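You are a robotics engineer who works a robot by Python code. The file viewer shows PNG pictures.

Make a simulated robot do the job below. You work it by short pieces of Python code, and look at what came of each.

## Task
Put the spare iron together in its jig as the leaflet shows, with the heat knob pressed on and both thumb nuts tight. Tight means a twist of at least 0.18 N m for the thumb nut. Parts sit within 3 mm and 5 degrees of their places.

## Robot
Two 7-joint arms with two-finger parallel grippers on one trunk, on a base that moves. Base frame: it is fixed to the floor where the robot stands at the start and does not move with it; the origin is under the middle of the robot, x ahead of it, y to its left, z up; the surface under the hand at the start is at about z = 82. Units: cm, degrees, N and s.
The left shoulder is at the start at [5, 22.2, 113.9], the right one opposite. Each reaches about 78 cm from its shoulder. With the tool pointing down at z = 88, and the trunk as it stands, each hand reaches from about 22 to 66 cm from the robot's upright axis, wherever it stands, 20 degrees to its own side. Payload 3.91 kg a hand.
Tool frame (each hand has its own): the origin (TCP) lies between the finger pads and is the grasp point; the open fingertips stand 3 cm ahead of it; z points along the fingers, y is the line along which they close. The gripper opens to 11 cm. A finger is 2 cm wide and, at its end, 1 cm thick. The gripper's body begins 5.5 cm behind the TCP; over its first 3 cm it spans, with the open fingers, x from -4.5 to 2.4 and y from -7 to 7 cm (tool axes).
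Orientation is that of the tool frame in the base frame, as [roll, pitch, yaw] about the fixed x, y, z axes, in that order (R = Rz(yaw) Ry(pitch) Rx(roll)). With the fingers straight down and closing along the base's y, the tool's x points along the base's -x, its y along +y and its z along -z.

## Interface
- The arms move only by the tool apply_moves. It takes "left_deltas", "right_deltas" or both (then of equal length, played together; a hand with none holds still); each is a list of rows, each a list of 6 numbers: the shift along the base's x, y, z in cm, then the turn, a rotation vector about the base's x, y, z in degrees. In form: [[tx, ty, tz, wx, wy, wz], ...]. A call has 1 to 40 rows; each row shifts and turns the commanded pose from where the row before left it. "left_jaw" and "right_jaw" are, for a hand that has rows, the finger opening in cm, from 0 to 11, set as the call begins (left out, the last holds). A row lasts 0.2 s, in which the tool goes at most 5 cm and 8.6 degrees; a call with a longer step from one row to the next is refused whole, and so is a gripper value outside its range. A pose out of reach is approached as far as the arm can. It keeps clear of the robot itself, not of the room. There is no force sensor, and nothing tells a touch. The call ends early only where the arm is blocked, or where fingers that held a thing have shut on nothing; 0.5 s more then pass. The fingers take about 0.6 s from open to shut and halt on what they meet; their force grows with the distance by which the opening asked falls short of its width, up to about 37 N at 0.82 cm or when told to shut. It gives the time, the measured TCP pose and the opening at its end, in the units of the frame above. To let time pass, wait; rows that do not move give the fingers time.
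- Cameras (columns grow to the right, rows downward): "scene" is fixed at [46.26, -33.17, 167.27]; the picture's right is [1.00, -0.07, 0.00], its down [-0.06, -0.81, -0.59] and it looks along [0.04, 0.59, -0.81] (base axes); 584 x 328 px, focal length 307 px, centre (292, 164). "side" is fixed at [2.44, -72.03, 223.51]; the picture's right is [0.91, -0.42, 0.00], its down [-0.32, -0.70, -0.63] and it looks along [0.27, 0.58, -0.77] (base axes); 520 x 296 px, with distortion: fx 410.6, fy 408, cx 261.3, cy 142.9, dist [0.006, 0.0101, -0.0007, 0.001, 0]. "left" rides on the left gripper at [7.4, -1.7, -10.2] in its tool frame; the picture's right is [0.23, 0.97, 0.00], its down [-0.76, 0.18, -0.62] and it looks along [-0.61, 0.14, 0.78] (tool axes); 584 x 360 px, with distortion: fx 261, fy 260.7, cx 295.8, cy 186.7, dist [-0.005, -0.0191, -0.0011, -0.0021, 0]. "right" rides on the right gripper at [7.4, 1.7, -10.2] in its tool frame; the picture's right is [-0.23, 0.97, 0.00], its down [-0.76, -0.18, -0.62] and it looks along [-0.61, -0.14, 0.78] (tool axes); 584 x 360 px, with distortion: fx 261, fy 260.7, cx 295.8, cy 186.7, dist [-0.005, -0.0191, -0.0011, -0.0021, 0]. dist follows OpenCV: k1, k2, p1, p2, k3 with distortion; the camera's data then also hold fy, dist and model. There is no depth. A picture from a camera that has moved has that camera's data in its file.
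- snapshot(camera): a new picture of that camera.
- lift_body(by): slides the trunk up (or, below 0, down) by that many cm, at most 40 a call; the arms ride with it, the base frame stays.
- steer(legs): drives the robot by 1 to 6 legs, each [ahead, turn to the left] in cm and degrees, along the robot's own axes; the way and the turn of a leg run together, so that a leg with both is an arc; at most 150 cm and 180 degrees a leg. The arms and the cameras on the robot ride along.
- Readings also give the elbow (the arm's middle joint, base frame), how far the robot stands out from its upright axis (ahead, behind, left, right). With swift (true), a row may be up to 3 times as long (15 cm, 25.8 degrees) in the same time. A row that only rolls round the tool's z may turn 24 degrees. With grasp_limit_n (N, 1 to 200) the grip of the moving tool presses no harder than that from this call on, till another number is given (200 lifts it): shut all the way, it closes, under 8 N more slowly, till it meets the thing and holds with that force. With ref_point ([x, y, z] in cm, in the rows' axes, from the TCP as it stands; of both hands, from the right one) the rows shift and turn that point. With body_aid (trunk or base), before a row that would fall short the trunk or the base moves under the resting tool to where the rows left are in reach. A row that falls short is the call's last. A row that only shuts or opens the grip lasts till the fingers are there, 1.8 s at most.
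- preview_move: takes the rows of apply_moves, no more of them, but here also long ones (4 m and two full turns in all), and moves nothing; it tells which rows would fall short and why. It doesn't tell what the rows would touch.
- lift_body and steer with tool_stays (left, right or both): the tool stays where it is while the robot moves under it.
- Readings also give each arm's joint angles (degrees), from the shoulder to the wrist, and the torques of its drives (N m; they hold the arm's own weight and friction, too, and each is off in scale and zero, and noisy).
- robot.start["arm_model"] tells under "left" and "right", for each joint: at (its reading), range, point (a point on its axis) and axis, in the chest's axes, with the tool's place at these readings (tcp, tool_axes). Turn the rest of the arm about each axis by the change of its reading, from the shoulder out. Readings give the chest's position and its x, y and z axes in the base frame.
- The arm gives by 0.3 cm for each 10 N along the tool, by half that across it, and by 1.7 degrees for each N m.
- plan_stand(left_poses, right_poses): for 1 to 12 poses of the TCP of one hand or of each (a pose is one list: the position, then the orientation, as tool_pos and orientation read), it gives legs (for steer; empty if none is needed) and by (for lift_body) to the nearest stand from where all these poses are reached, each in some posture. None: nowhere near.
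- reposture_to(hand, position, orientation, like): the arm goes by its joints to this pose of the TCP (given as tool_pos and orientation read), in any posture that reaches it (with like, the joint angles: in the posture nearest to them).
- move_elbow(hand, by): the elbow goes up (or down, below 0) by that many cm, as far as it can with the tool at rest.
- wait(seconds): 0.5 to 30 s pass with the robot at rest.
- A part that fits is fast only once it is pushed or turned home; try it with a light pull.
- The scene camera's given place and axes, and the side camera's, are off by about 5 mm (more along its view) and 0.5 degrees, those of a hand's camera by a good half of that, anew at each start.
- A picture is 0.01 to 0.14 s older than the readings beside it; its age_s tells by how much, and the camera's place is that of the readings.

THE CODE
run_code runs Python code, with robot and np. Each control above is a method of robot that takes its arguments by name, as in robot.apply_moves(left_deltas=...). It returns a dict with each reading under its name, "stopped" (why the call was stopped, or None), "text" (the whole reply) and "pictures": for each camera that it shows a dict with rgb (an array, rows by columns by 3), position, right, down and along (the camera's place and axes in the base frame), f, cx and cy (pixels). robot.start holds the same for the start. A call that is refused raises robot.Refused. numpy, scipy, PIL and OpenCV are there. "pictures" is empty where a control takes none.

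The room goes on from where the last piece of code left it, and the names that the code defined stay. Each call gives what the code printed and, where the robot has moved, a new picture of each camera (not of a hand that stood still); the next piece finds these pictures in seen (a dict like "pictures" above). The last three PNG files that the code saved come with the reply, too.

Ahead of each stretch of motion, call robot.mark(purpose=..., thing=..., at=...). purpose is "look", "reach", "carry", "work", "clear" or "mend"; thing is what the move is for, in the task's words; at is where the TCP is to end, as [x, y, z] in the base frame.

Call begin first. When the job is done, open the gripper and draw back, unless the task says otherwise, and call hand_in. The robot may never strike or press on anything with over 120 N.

Request:
begin()

```text
The code runs in /workdir/runs/start0.
clock: 0.0
left_tool_pos: [35.6, 43.96, 111.34]
left_orientation: [179.9, 0.0, -179.9]
left_opening: 11.0
left_joint angles: [-1.8, 115.4, 12.0, 99.2, 116.7, -94.9, 13.6]
left_joint torques: [4.84, 9.31, 4.9, -3.41, -0.03, 0.24, -0.02]
left_elbow: [7.44, 49.15, 126.81]
right_tool_pos: [40.04, 4.92, 106.83]
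right_orientation: [180.0, 0.1, -180.0]
right_opening: 11.0
right_joint angles: [89.8, 1.2, -66.7, 84.7, 87.5, -113.2, 82.9]
right_joint torques: [11.2, 0.58, 5.78, 0.35, 0.0, 0.11, 0.07]
right_elbow: [34.68, -21.01, 114.61]
trunk travel left (down, up): [-38.1, 10.1]
robot x, y, heading: [-0.22, 0.05, -0.0]
stands out: [44.5, 29.3, 55.6, 29.3]
chest position: [-0.04, -0.07, 113.96]
chest axes: [[1.0, 0.0, 0.0], [0.0, 1.0, 0.0], [0.0, 0.0, 1.0]]
at 0 s; pictures: scene, right, left, side
```

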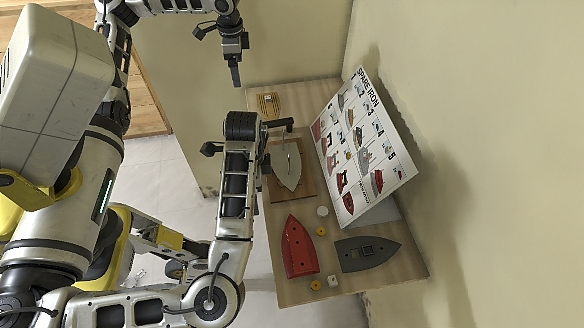

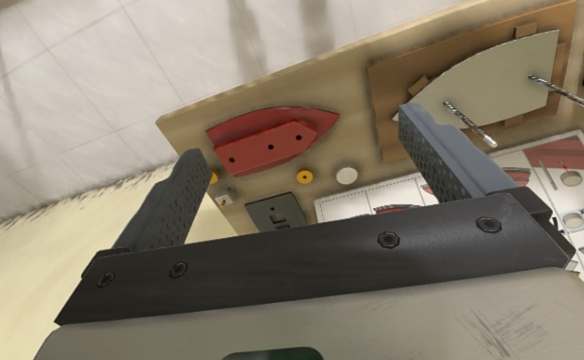

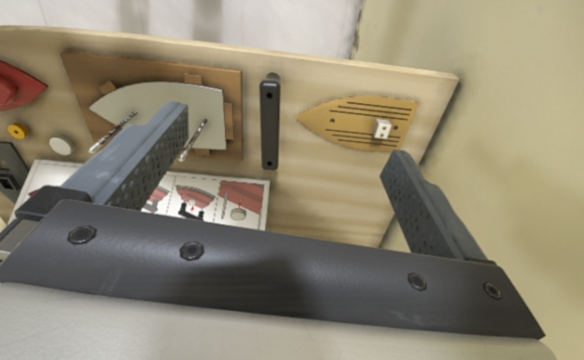

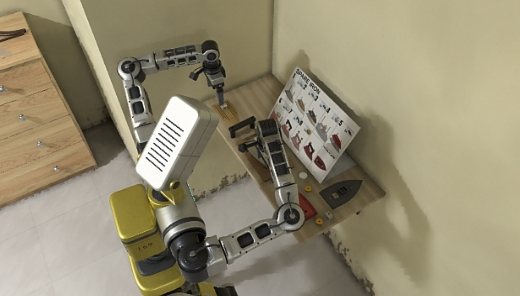

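```python
from PIL import Image
import cv2, os
print(robot.start.keys())
P=robot.start['pictures']
for k,v in P.items():
    print(k,{a:(b if a!='rgb' else b.shape) for a,b in v.items()})
print(robot.start['arm_model'])
def crop(p,box,s,name):
    rgb=p['rgb'] if isinstance(p,dict) else p
    im=Image.fromarray(np.asarray(rgb).astype(np.uint8)).crop(box)
    im=im.resize((int(im.width*s),int(im.height*s)),Image.LANCZOS); im.save(name)
crop(P['scene'],(295,55,435,240),6,'a.png')
crop(P['scene'],(235,70,445,320),5,'b.png')
crop(P['side'],(200,55,400,255),5,'c.png')
```

```text
dict_keys(['stopped', 'text', 'clock', 'left_tool_pos', 'left_orientation', 'left_opening', 'left_joint angles', 'left_joint torques', 'left_elbow', 'right_tool_pos', 'right_orientation', 'right_opening', 'right_joint angles', 'right_joint torques', 'right_elbow', 'trunk travel left (down, up)', 'robot x, y, heading', 'stands out', 'chest position', 'chest axes', 'pictures', 'arm_model'])
scene {'position': array([ 46.26, -33.17, 167.27]), 'right': array([ 0.9974, -0.0722,  0.    ]), 'down': array([-0.0583, -0.8051, -0.5903]), 'along': array([ 0.0426,  0.5887, -0.8072]), 'f': 307.2, 'cx': 292.0, 'cy': 164.0, 'age_s': 0.093, 'rgb': (328, 584, 3)}
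right {'position': array([ 32.74,   6.56, 117.08]), 'right': array([0.2276, 0.9737, 0.0015]), 'down': array([ 0.7615, -0.179 ,  0.6228]), 'along': array([ 0.6068, -0.1406, -0.7823]), 'f': 261.0, 'cx': 295.8, 'cy': 186.7, 'fy': 260.7, 'dist': array([-0.005 , -0.0191, -0.0011, -0.0021,  0.    ]), 'model': 'radial', 'age_s': 0.021, 'rgb': (360, 584, 3)}
left {'position': array([ 28.33,  42.23, 121.65]), 'right': array([-2.297e-01,  9.732e-01, -5.000e-04]), 'down': array([0.7615, 0.18  , 0.6226]), 'along': array([ 0.6061,  0.1427, -0.7825]), 'f': 261.0, 'cx': 295.8, 'cy': 186.7, 'fy': 260.7, 'dist': array([-0.005 , -0.0191, -0.0011, -0.0021,  0.    ]), 'model': 'radial', 'age_s': 0.032, 'rgb': (360, 584, 3)}
side {'position': array([  2.44, -72.03, 223.51]), 'right': array([ 0.908, -0.419,  0.   ]), 'down': array([-0.3242, -0.7025, -0.6336]), 'along': array([ 0.2655,  0.5753, -0.7737]), 'f': 410.6, 'cx': 261.3, 'cy': 142.9, 'fy': 408.0, 'dist': array([ 0.006 ,  0.0101, -0.0007,  0.001 ,  0.    ]), 'model': 'radial', 'age_s': 0.118, 'rgb': (296, 520, 3)}
{'left': {'at': [-1.75, 115.38, 11.97, 99.2, 116.7, -94.94, 13.58], 'range': [[-66.0, 170.0], [-23.0, 147.0], [-147.0, 147.0], [2.0, 144.0], [-164.0, 164.0], [-115.0, 115.0], [-172.0, 172.0]], 'point': [[5.0, 15.78, 0.0], [5.0, 22.22, 0.0], [5.12, 30.29, 3.83], [7.36, 48.93, 13.07], [16.63, 48.55, 14.76], [35.6, 44.0, 16.46], [35.6, 44.0, 10.96]], 'axis': [[0.0, -1.0, 0.0], [0.9995, 0.0, -0.0306], [-0.0131, -0.9035, -0.4284], [0.1802, 0.4193, -0.8898], [-0.9688, 0.2323, -0.0868], [-0.2331, -0.9725, -0.0006], [-0.0009, -0.0004, 1.0]], 'slides': [False, False, False, False, False, False, False], 'tcp': [35.61, 44.01, -2.54], 'tool_axes': [[-1.0, -0.0018, -0.0009], [-0.0018, 1.0, 0.0004], [0.0009, 0.0004, -1.0]]}, 'right': {'at':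 [89.82, 1.19, -66.69, 84.68, 87.52, -113.18, 82.95], 'range': [[-66.0, 170.0], [-23.0, 147.0], [-147.0, 147.0], [2.0, 144.0], [-164.0, 164.0], [-115.0, 115.0], [-172.0, 172.0]], 'point': [[5.0, -15.78, 0.0], [5.0, -22.22, 0.0], [13.93, -22.41, -0.03], [34.79, -21.01, 0.7], [37.82, -12.81, 4.25], [40.03, 5.06, 11.96], [40.03, 5.06, 6.46]], 'axis': [[0.0, -1.0, 0.0], [-0.0031, 0.0, -1.0], [0.9998, -0.0208, -0.0031], [-0.0053, -0.3956, 0.9184], [0.113, 0.9123, 0.3937], [0.9924, -0.1228, -0.0001], [-0.0001, 0.0001, -1.0]], 'slides': [False, False, False, False, False, False, False], 'tcp': [40.03, 5.06, -7.04], 'tool_axes': [[-1.0, 0.0001, 0.0001], [0.0001, 1.0, 0.0001], [-0.0001, 0.0001, -1.0]]}}
at 0 s; pictures: a.png, b.png, c.png
```

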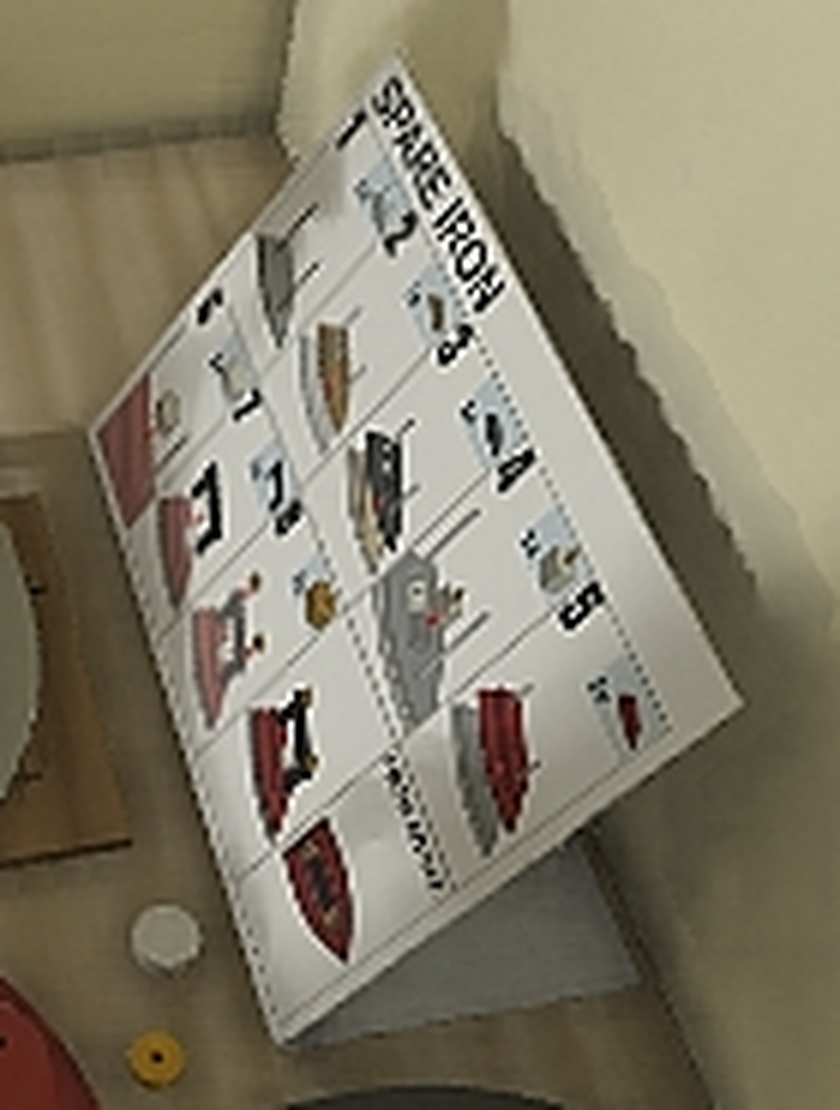

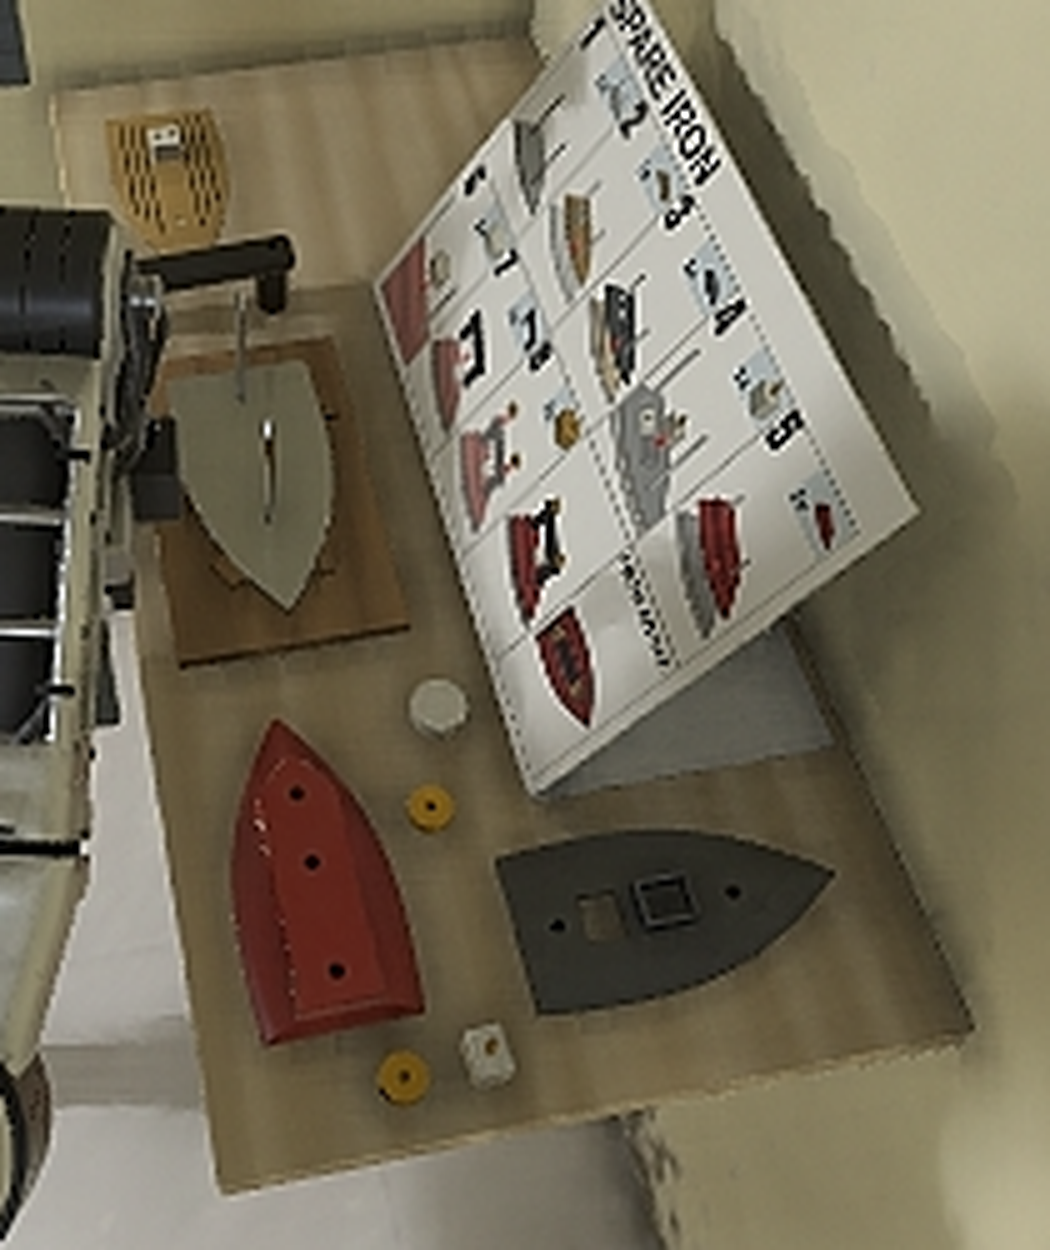

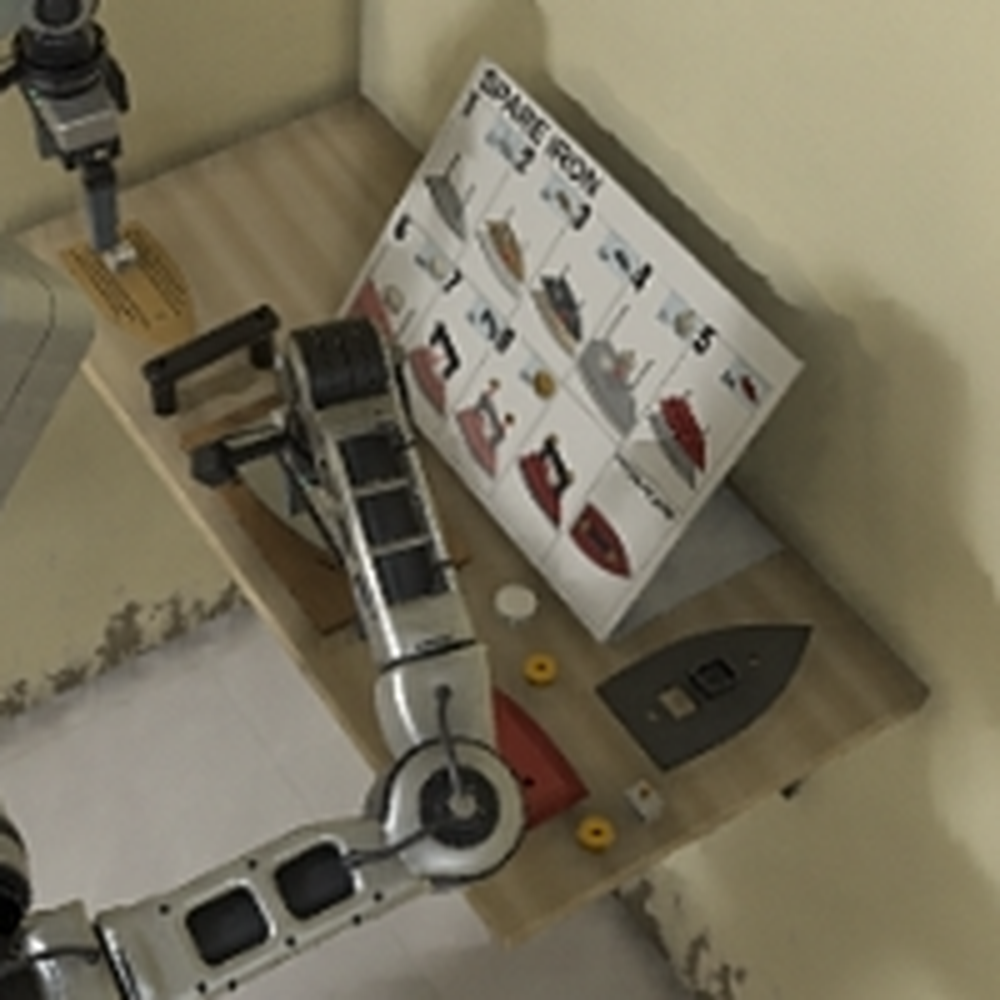

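```python
from scipy.spatial.transform import Rotation as Rot
from scipy.optimize import least_squares
def K(p): return np.array([[p['f'],0,p['cx']],[0,p.get('fy',p['f']),p['cy']],[0,0,1.]])
def D(p): return np.array(p.get('dist',np.zeros(5)),float)
def Rc(p):
    M=np.array([p['right'],p['down'],p['along']],float)
    u,s,vt=np.linalg.svd(M); return u@vt
def ray(p,uv):
    n=cv2.undistortPoints(np.array(uv,float).reshape(-1,1,2),K(p),D(p)).reshape(2)
    d=Rc(p).T@np.array([n[0],n[1],1]); return d/np.linalg.norm(d)
def onz(p,uv,z):
    d=ray(p,uv); o=np.array(p['position']); return o+d*(z-o[2])/d[2]
def proj(p,X):
    X=np.array(X,float).reshape(-1,3)
    Xc=(X-np.array(p['position']))@Rc(p).T
    uv,_=cv2.projectPoints(Xc,np.zeros(3),np.zeros(3),K(p),D(p))
    return uv.reshape(-1,2)
def tri(obs):
    A=np.zeros((3,3));b=np.zeros(3)
    for p,uv in obs:
        d=ray(p,uv);M=np.eye(3)-np.outer(d,d);A+=M;b+=M@np.array(p['position'])
    X=np.linalg.solve(A,b)
    return X,[np.round(proj(p,X)[0]-np.array(uv),1) for p,uv in obs]
def avgshot(cam,n=6):
    ps=[robot.snapshot(camera=cam)['pictures'][cam] for i in range(n)]
    q=dict(ps[-1]); q['rgb']=np.mean([p['rgb'].astype(float) for p in ps],0); return q
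def rect(p,o,ex,ey,w,h,s,name=None):
    us,vs=np.meshgrid(np.arange(int(w*s))/s,np.arange(int(h*s))/s)
    X=np.array(o)+us[...,None]*np.array(ex)+vs[...,None]*np.array(ey)
    uv=proj(p,X.reshape(-1,3)).reshape(us.shape+(2,)).astype(np.float32)
    im=cv2.remap(np.asarray(p['rgb'],np.float32),uv[...,0],uv[...,1],cv2.INTER_CUBIC)
    im=np.clip(im,0,255).astype(np.uint8)
    if name: Image.fromarray(im).save(name)
    return im
S0={c:avgshot(c,5) for c in ['scene','side','left','right']}
print(np.abs(S0['scene']['rgb']-P['scene']['rgb']).mean())
sc=S0['scene'];sd=S0['side']
cs=[(295+396/6,55+50/6),(295+745/6,55+706/6),(295+280/6,55+1045/6),(295+88/6,55+432/6)]
cd=[(200+484/5,55+59/5),(200+804/5,55+363/5),(200+603/5,55+641/5),(200+335/5,55+322/5)]
cs=[(a-.5,b-.5) for a,b in cs];cd=[(a-.5,b-.5) for a,b in cd]
for a,b in zip(cs,cd): print(tri([(sc,a),(sd,b)]))
for p,c,n in [(sc,cs,'a.png'),(sd,cd,'b.png')]:
    H=cv2.getPerspectiveTransform(np.float32(c),np.float32([[0,0],[1400,0],[1400,900],[0,900]]))
    Image.fromarray(np.clip(cv2.warpPerspective(p['rgb'].astype(np.float32),H,(1400,900),flags=cv2.INTER_CUBIC),0,255).astype(np.uint8)).save(n)
crop(S0['left'],(0,0,480,260),3,'c.png')
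```

```text
0.6636669590154802
(array([ 72.29220785,  43.97230962, 110.61339186]), [array([-0.6,  0.7]), array([ 0.3, -0.5])])
(array([ 77.74323117,   4.12619642, 109.95908914]), [array([0.1, 0.5]), array([-0.2, -0.3])])
(array([63.51991567,  3.37603825, 83.08569434]), [array([0.5, 0.9]), array([-0.5, -0.5])])
(array([57.9431219 , 42.59322076, 85.5767159 ]), [array([-0.1,  0.3]), array([-0. , -0.2])])
at 0 s; pictures: a.png, b.png, c.png
```

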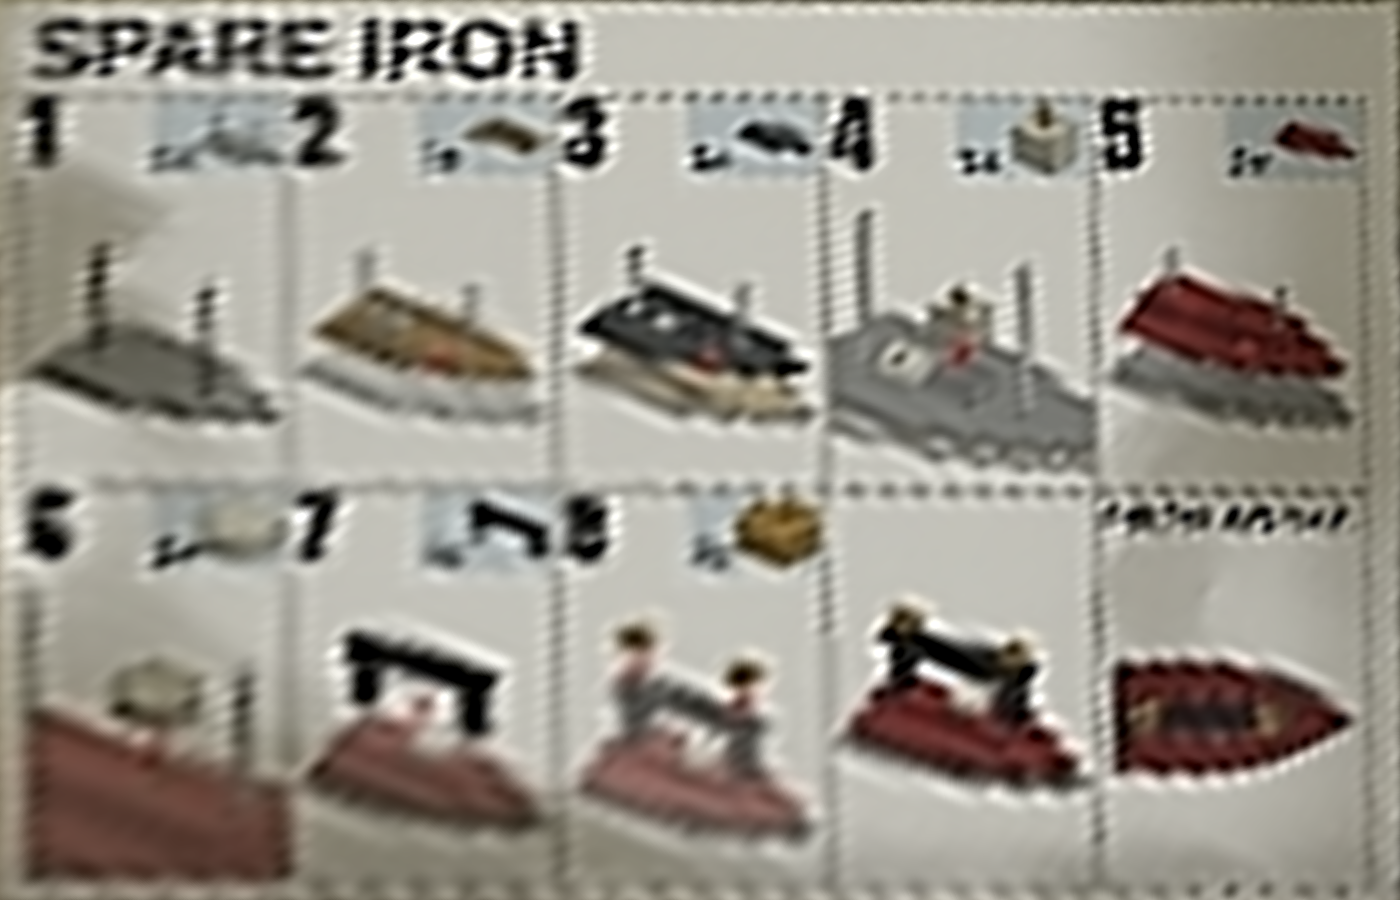

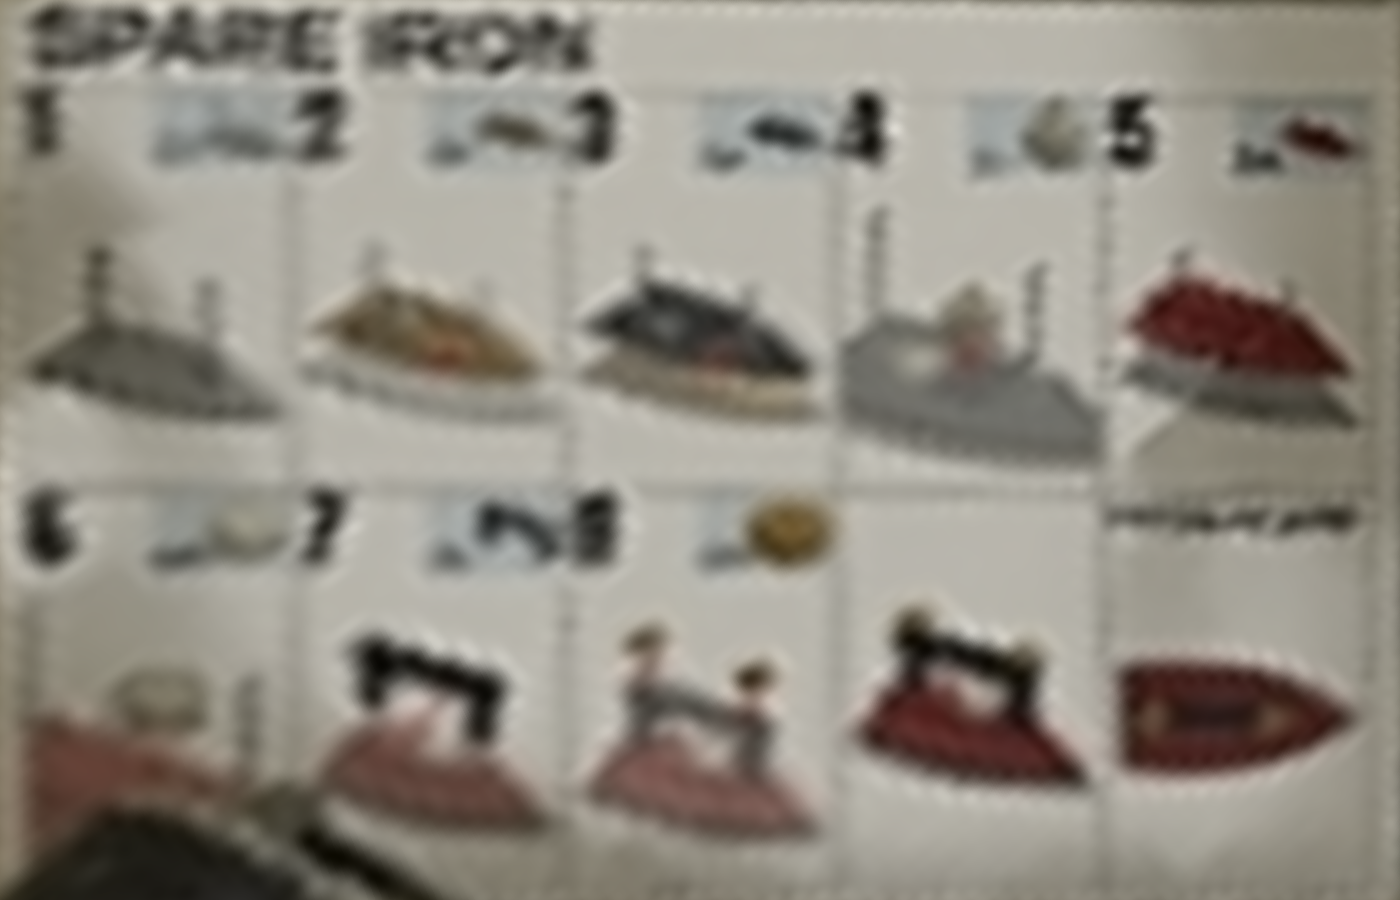

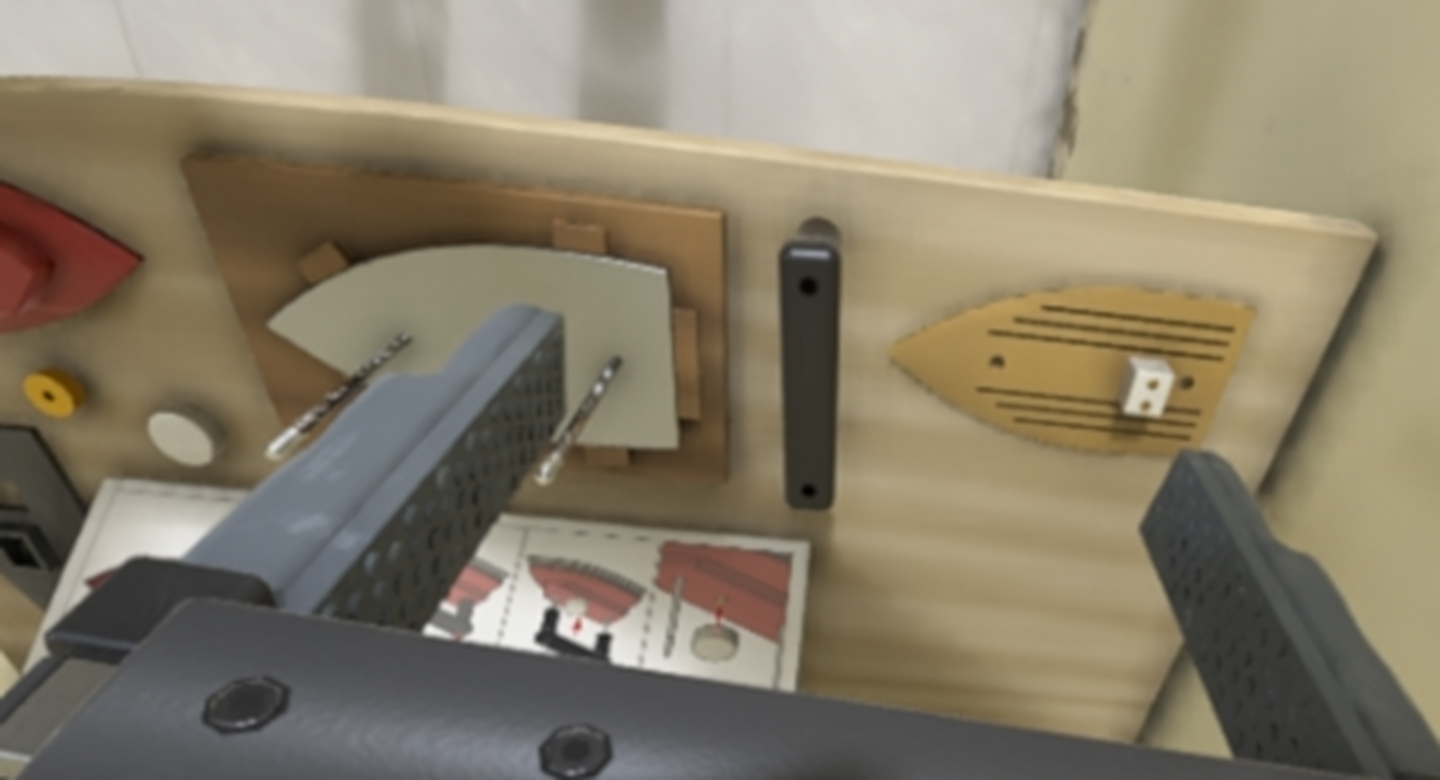

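```python
from PIL import ImageDraw
def top(p,x0,x1,y0,y1,z,s,name=None,grid=5,marks=()):
    # picture: right = -y, down = -x
    im=Image.fromarray(rect(p,[x1,y1,z],[0,-1,0],[-1,0,0],y1-y0,x1-x0,s))
    d=ImageDraw.Draw(im,'RGBA')
    if grid:
        for x in np.arange(np.ceil(x0/grid)*grid,x1+1e-6,grid):
            d.line([(0,(x1-x)*s),(im.width,(x1-x)*s)],fill=(0,255,255,70)); d.text((2,(x1-x)*s),'%g'%x,fill=(0,0,255,255))
        for y in np.arange(np.ceil(y0/grid)*grid,y1+1e-6,grid):
            d.line([((y1-y)*s,0),((y1-y)*s,im.height)],fill=(0,255,255,70)); d.text(((y1-y)*s+2,2),'%g'%y,fill=(0,0,255,255))
    for m in marks:
        u,v=(y1-m[1])*s,(x1-m[0])*s
        d.line([(u-6,v),(u+6,v)],fill=(255,0,255,255));d.line([(u,v-6),(u,v+6)],fill=(255,0,255,255))
    if name: im.save(name)
    return im
top(sc,30,85,-20,65,82,18,'a.png')
top(S0['left'],30,85,-20,65,82,18,'b.png')
top(S0['right'],30,85,-20,65,82,18,'c.png')
```

```text
at 0 s; pictures: a.png, b.png, c.png
```

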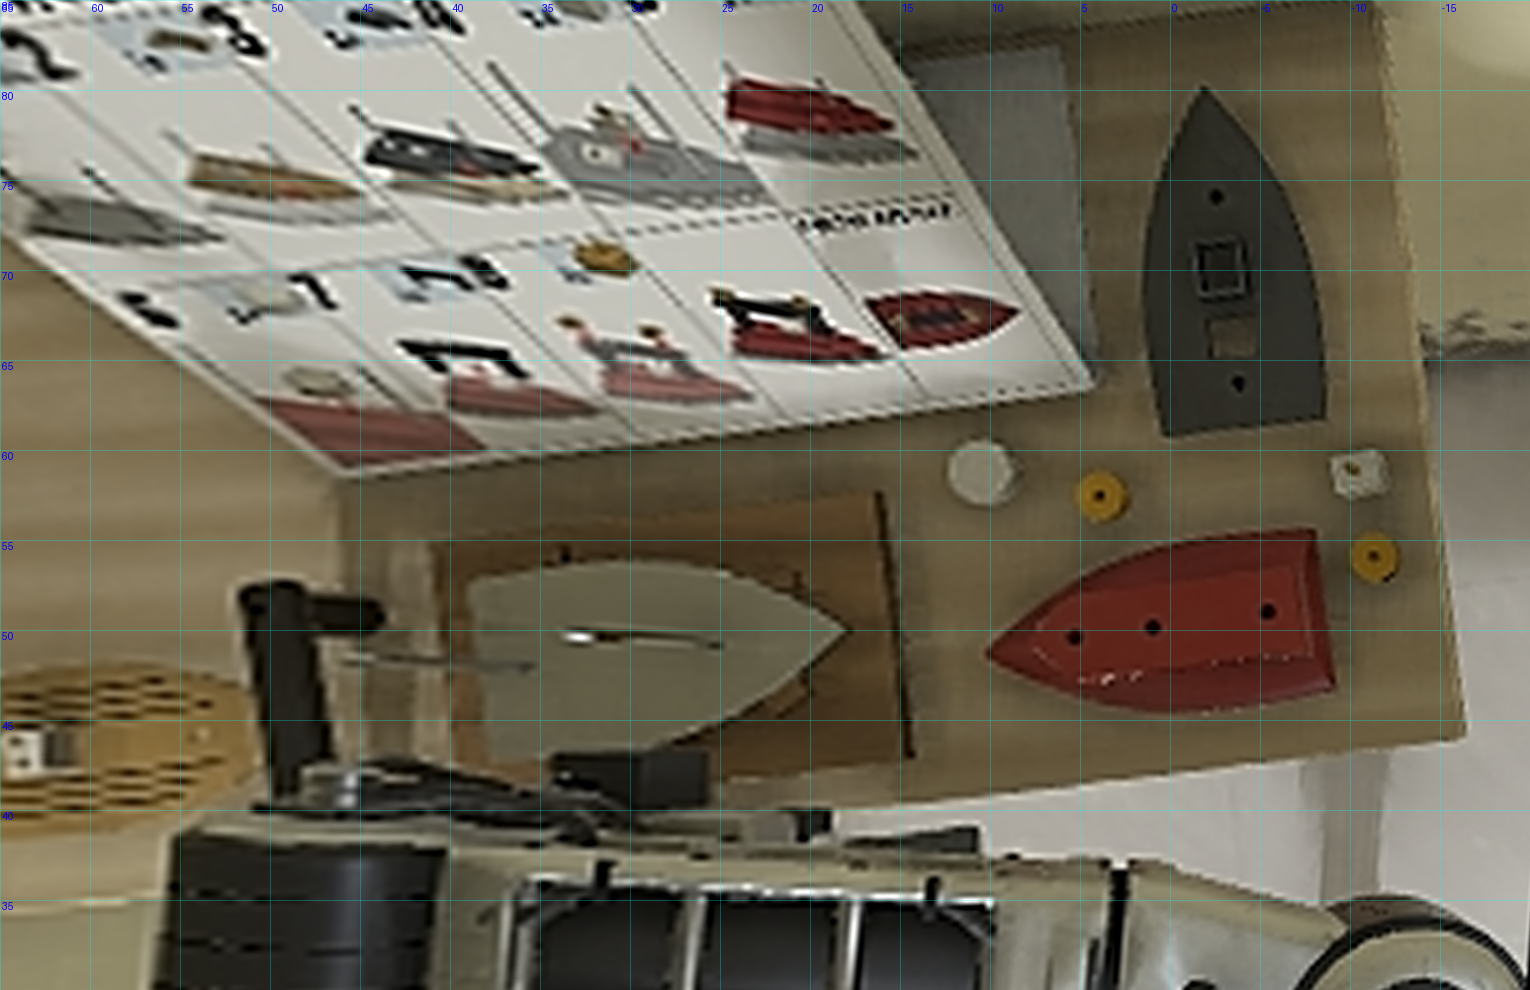

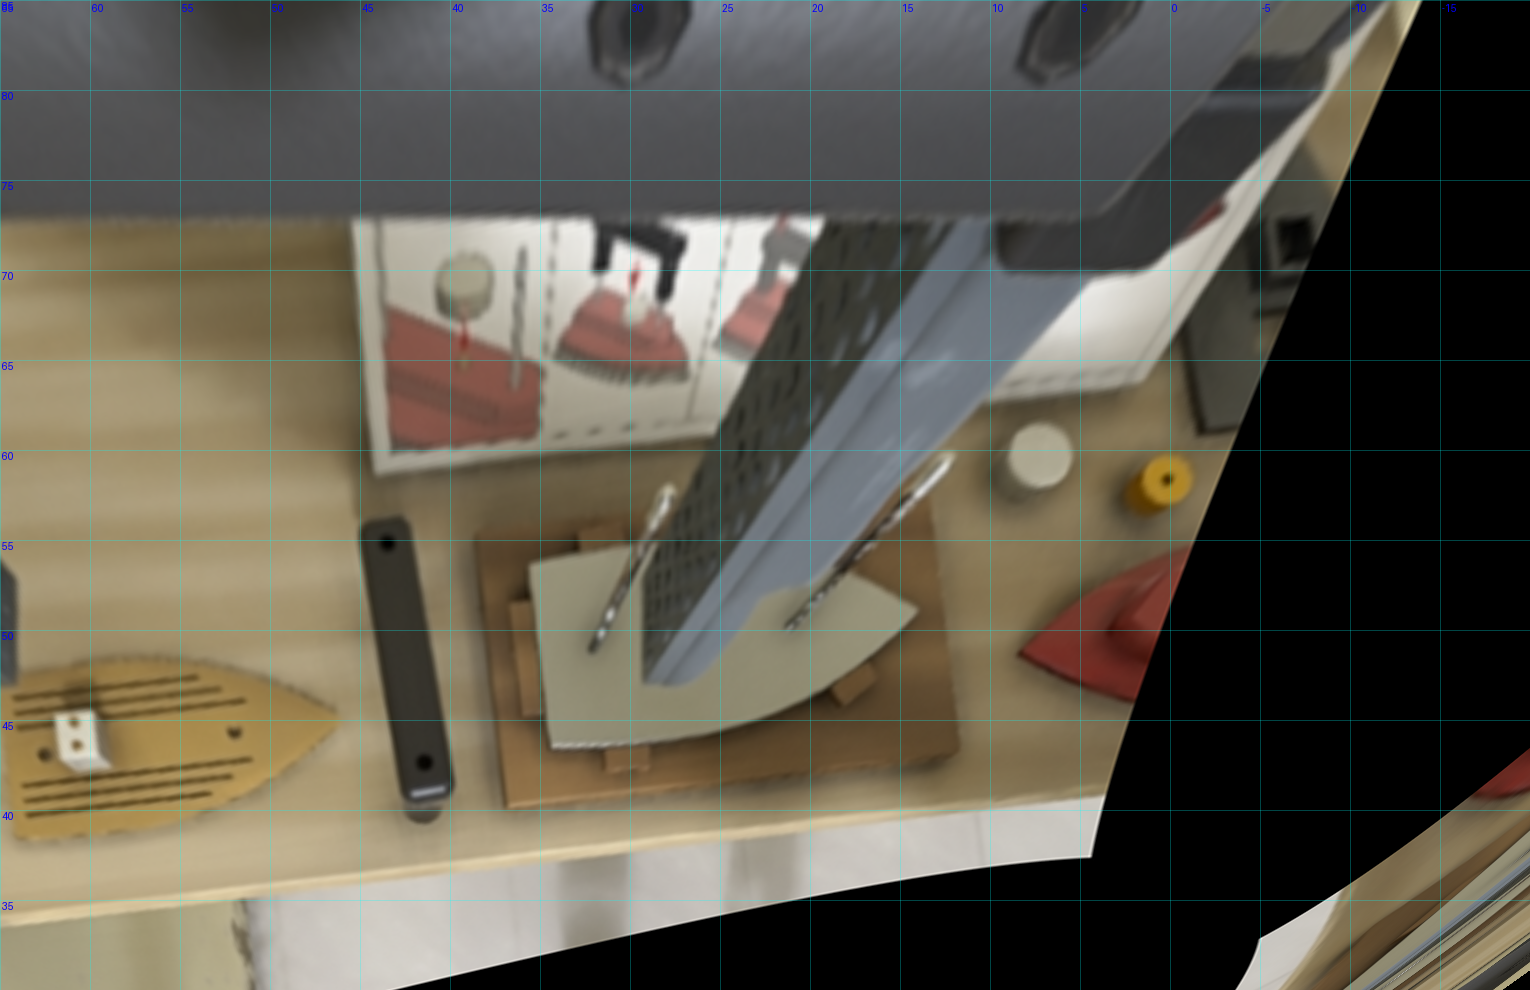

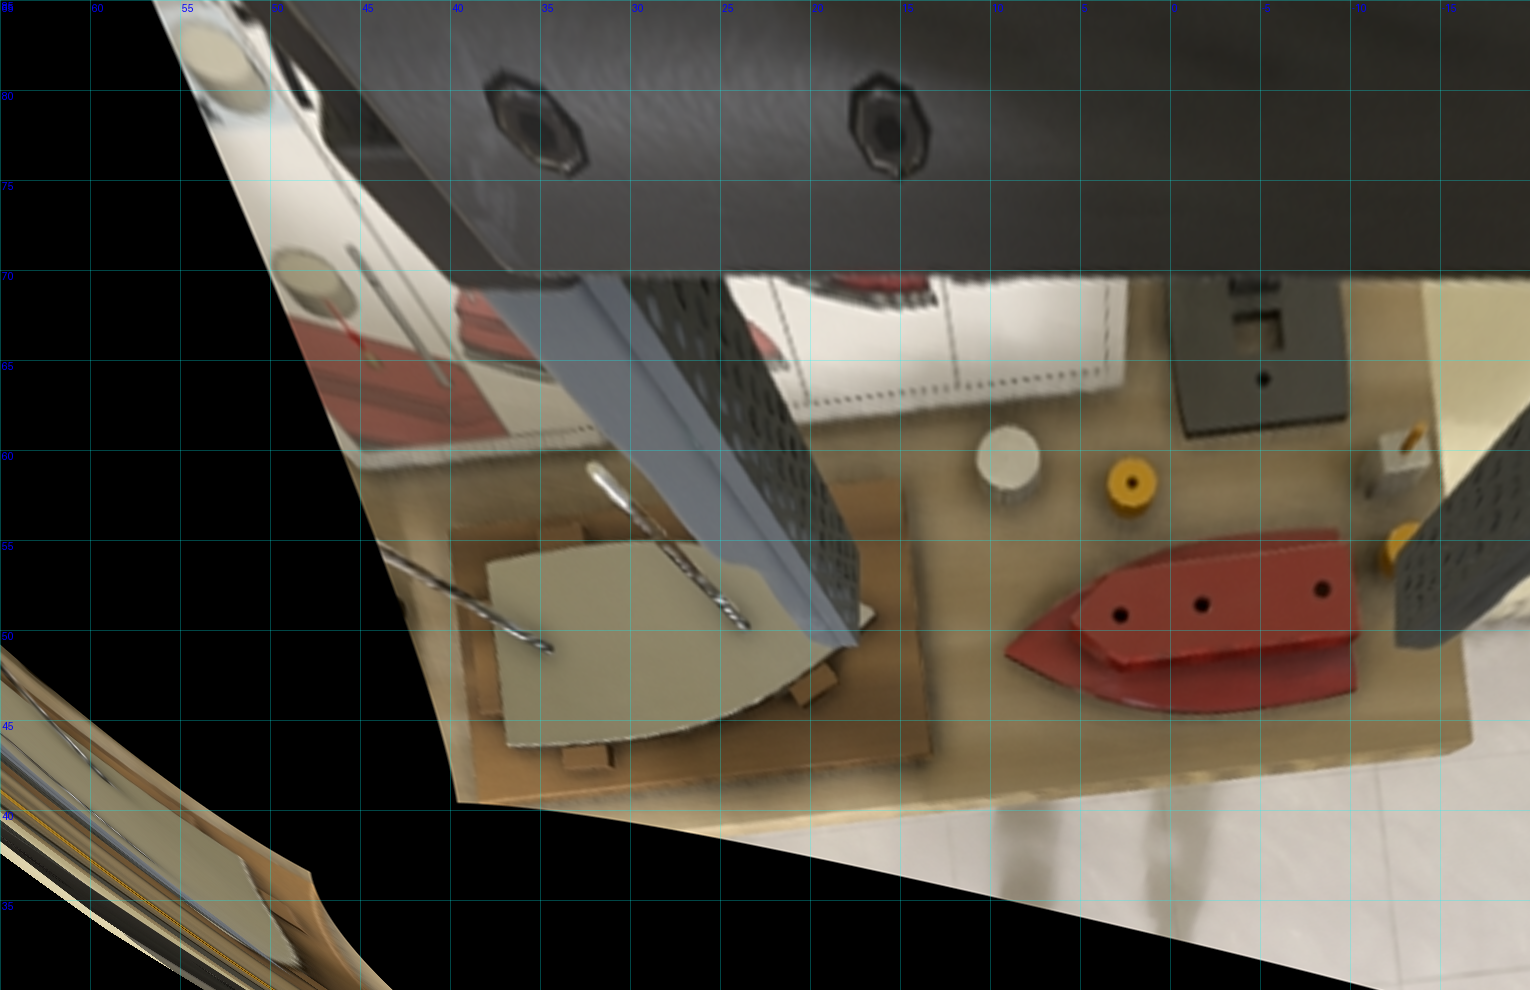

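```python
def zoom(p,box,s,name=None,pts=(),step=10,gain=1.0,gamma=1.0,lines=()):
    rgb=np.asarray(p['rgb'],np.float32)
    x0,y0,x1,y1=box
    us,vs=np.meshgrid(x0+np.arange(int((x1-x0)*s))/s,y0+np.arange(int((y1-y0)*s))/s)
    im=cv2.remap(rgb,us.astype(np.float32),vs.astype(np.float32),cv2.INTER_CUBIC)
    im=255*(np.clip(im*gain,0,255)/255)**gamma
    im=Image.fromarray(im.astype(np.uint8)); d=ImageDraw.Draw(im,'RGBA')
    if step:
        for u in range(int(np.ceil(x0/step)*step),int(x1),step):
            d.line([((u-x0)*s,0),((u-x0)*s,8)],fill=(0,255,255,255)); d.text(((u-x0)*s+2,8),str(u),fill=(0,255,255,255))
        for v in range(int(np.ceil(y0/step)*step),int(y1),step):
            d.line([(0,(v-y0)*s),(8,(v-y0)*s)],fill=(0,255,255,255)); d.text((10,(v-y0)*s-4),str(v),fill=(0,255,255,255))
    for q in pts:
        u,v=(q[0]-x0)*s,(q[1]-y0)*s
        d.line([(u-5,v),(u+5,v)],fill=(0,255,0,255));d.line([(u,v-5),(u,v+5)],fill=(0,255,0,255))
    for L in lines:
        d.line([((q[0]-x0)*s,(q[1]-y0)*s) for q in L],fill=(0,255,255,170))
    if name: im.save(name)
    return im
L0=S0['left'];R0=S0['right']
zoom(L0,(0,30,290,190),5,'a.png')
zoom(R0,(340,0,584,200),6,'b.png')
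zoom(R0,(150,90,370,240),6,'c.png')
```

```text
at 0 s; pictures: a.png, b.png, c.png
```

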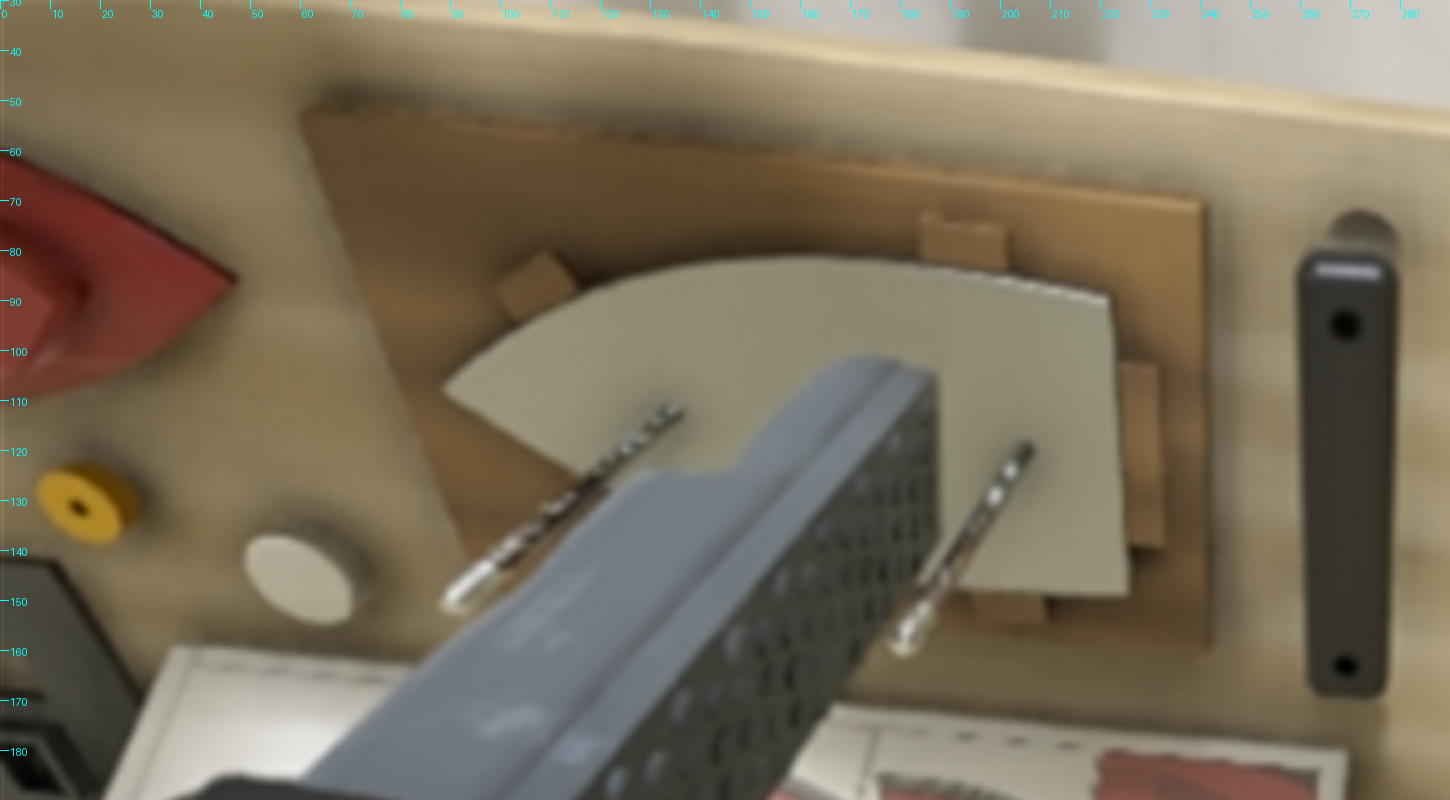

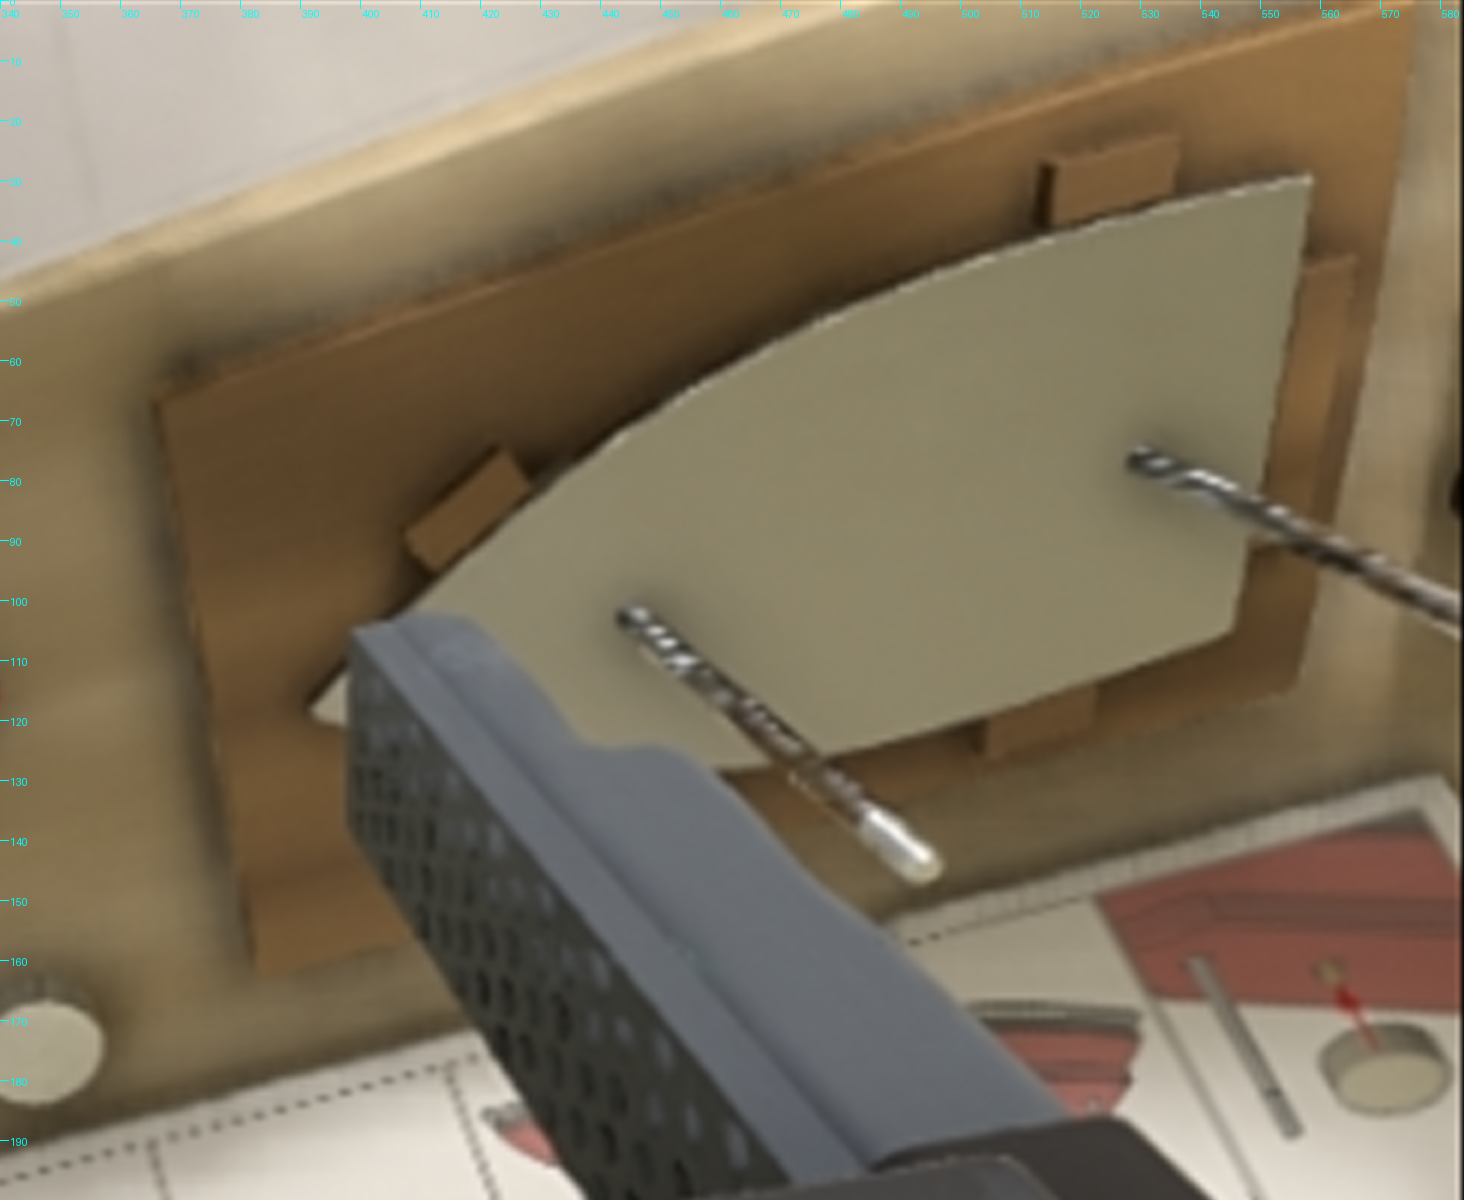

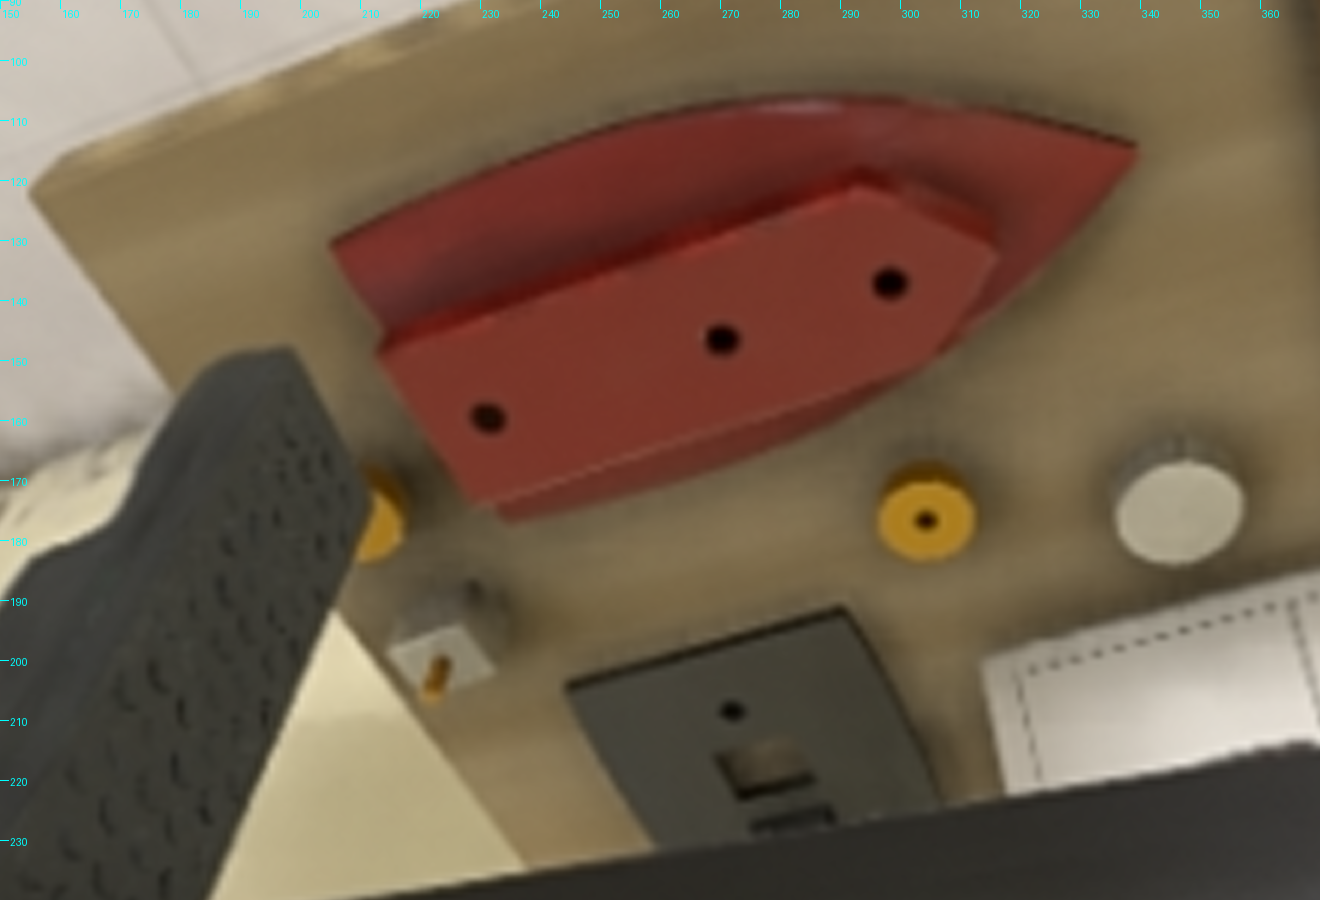

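```python
zoom(L0,(250,60,470,180),6,'a.png')
zoom(sc,(240,80,350,220),8,'b.png',gain=1.3)
zoom(sc,(270,195,440,315),8,'c.png',gain=1.5)
```

```text
at 0 s; pictures: a.png, b.png, c.png
```

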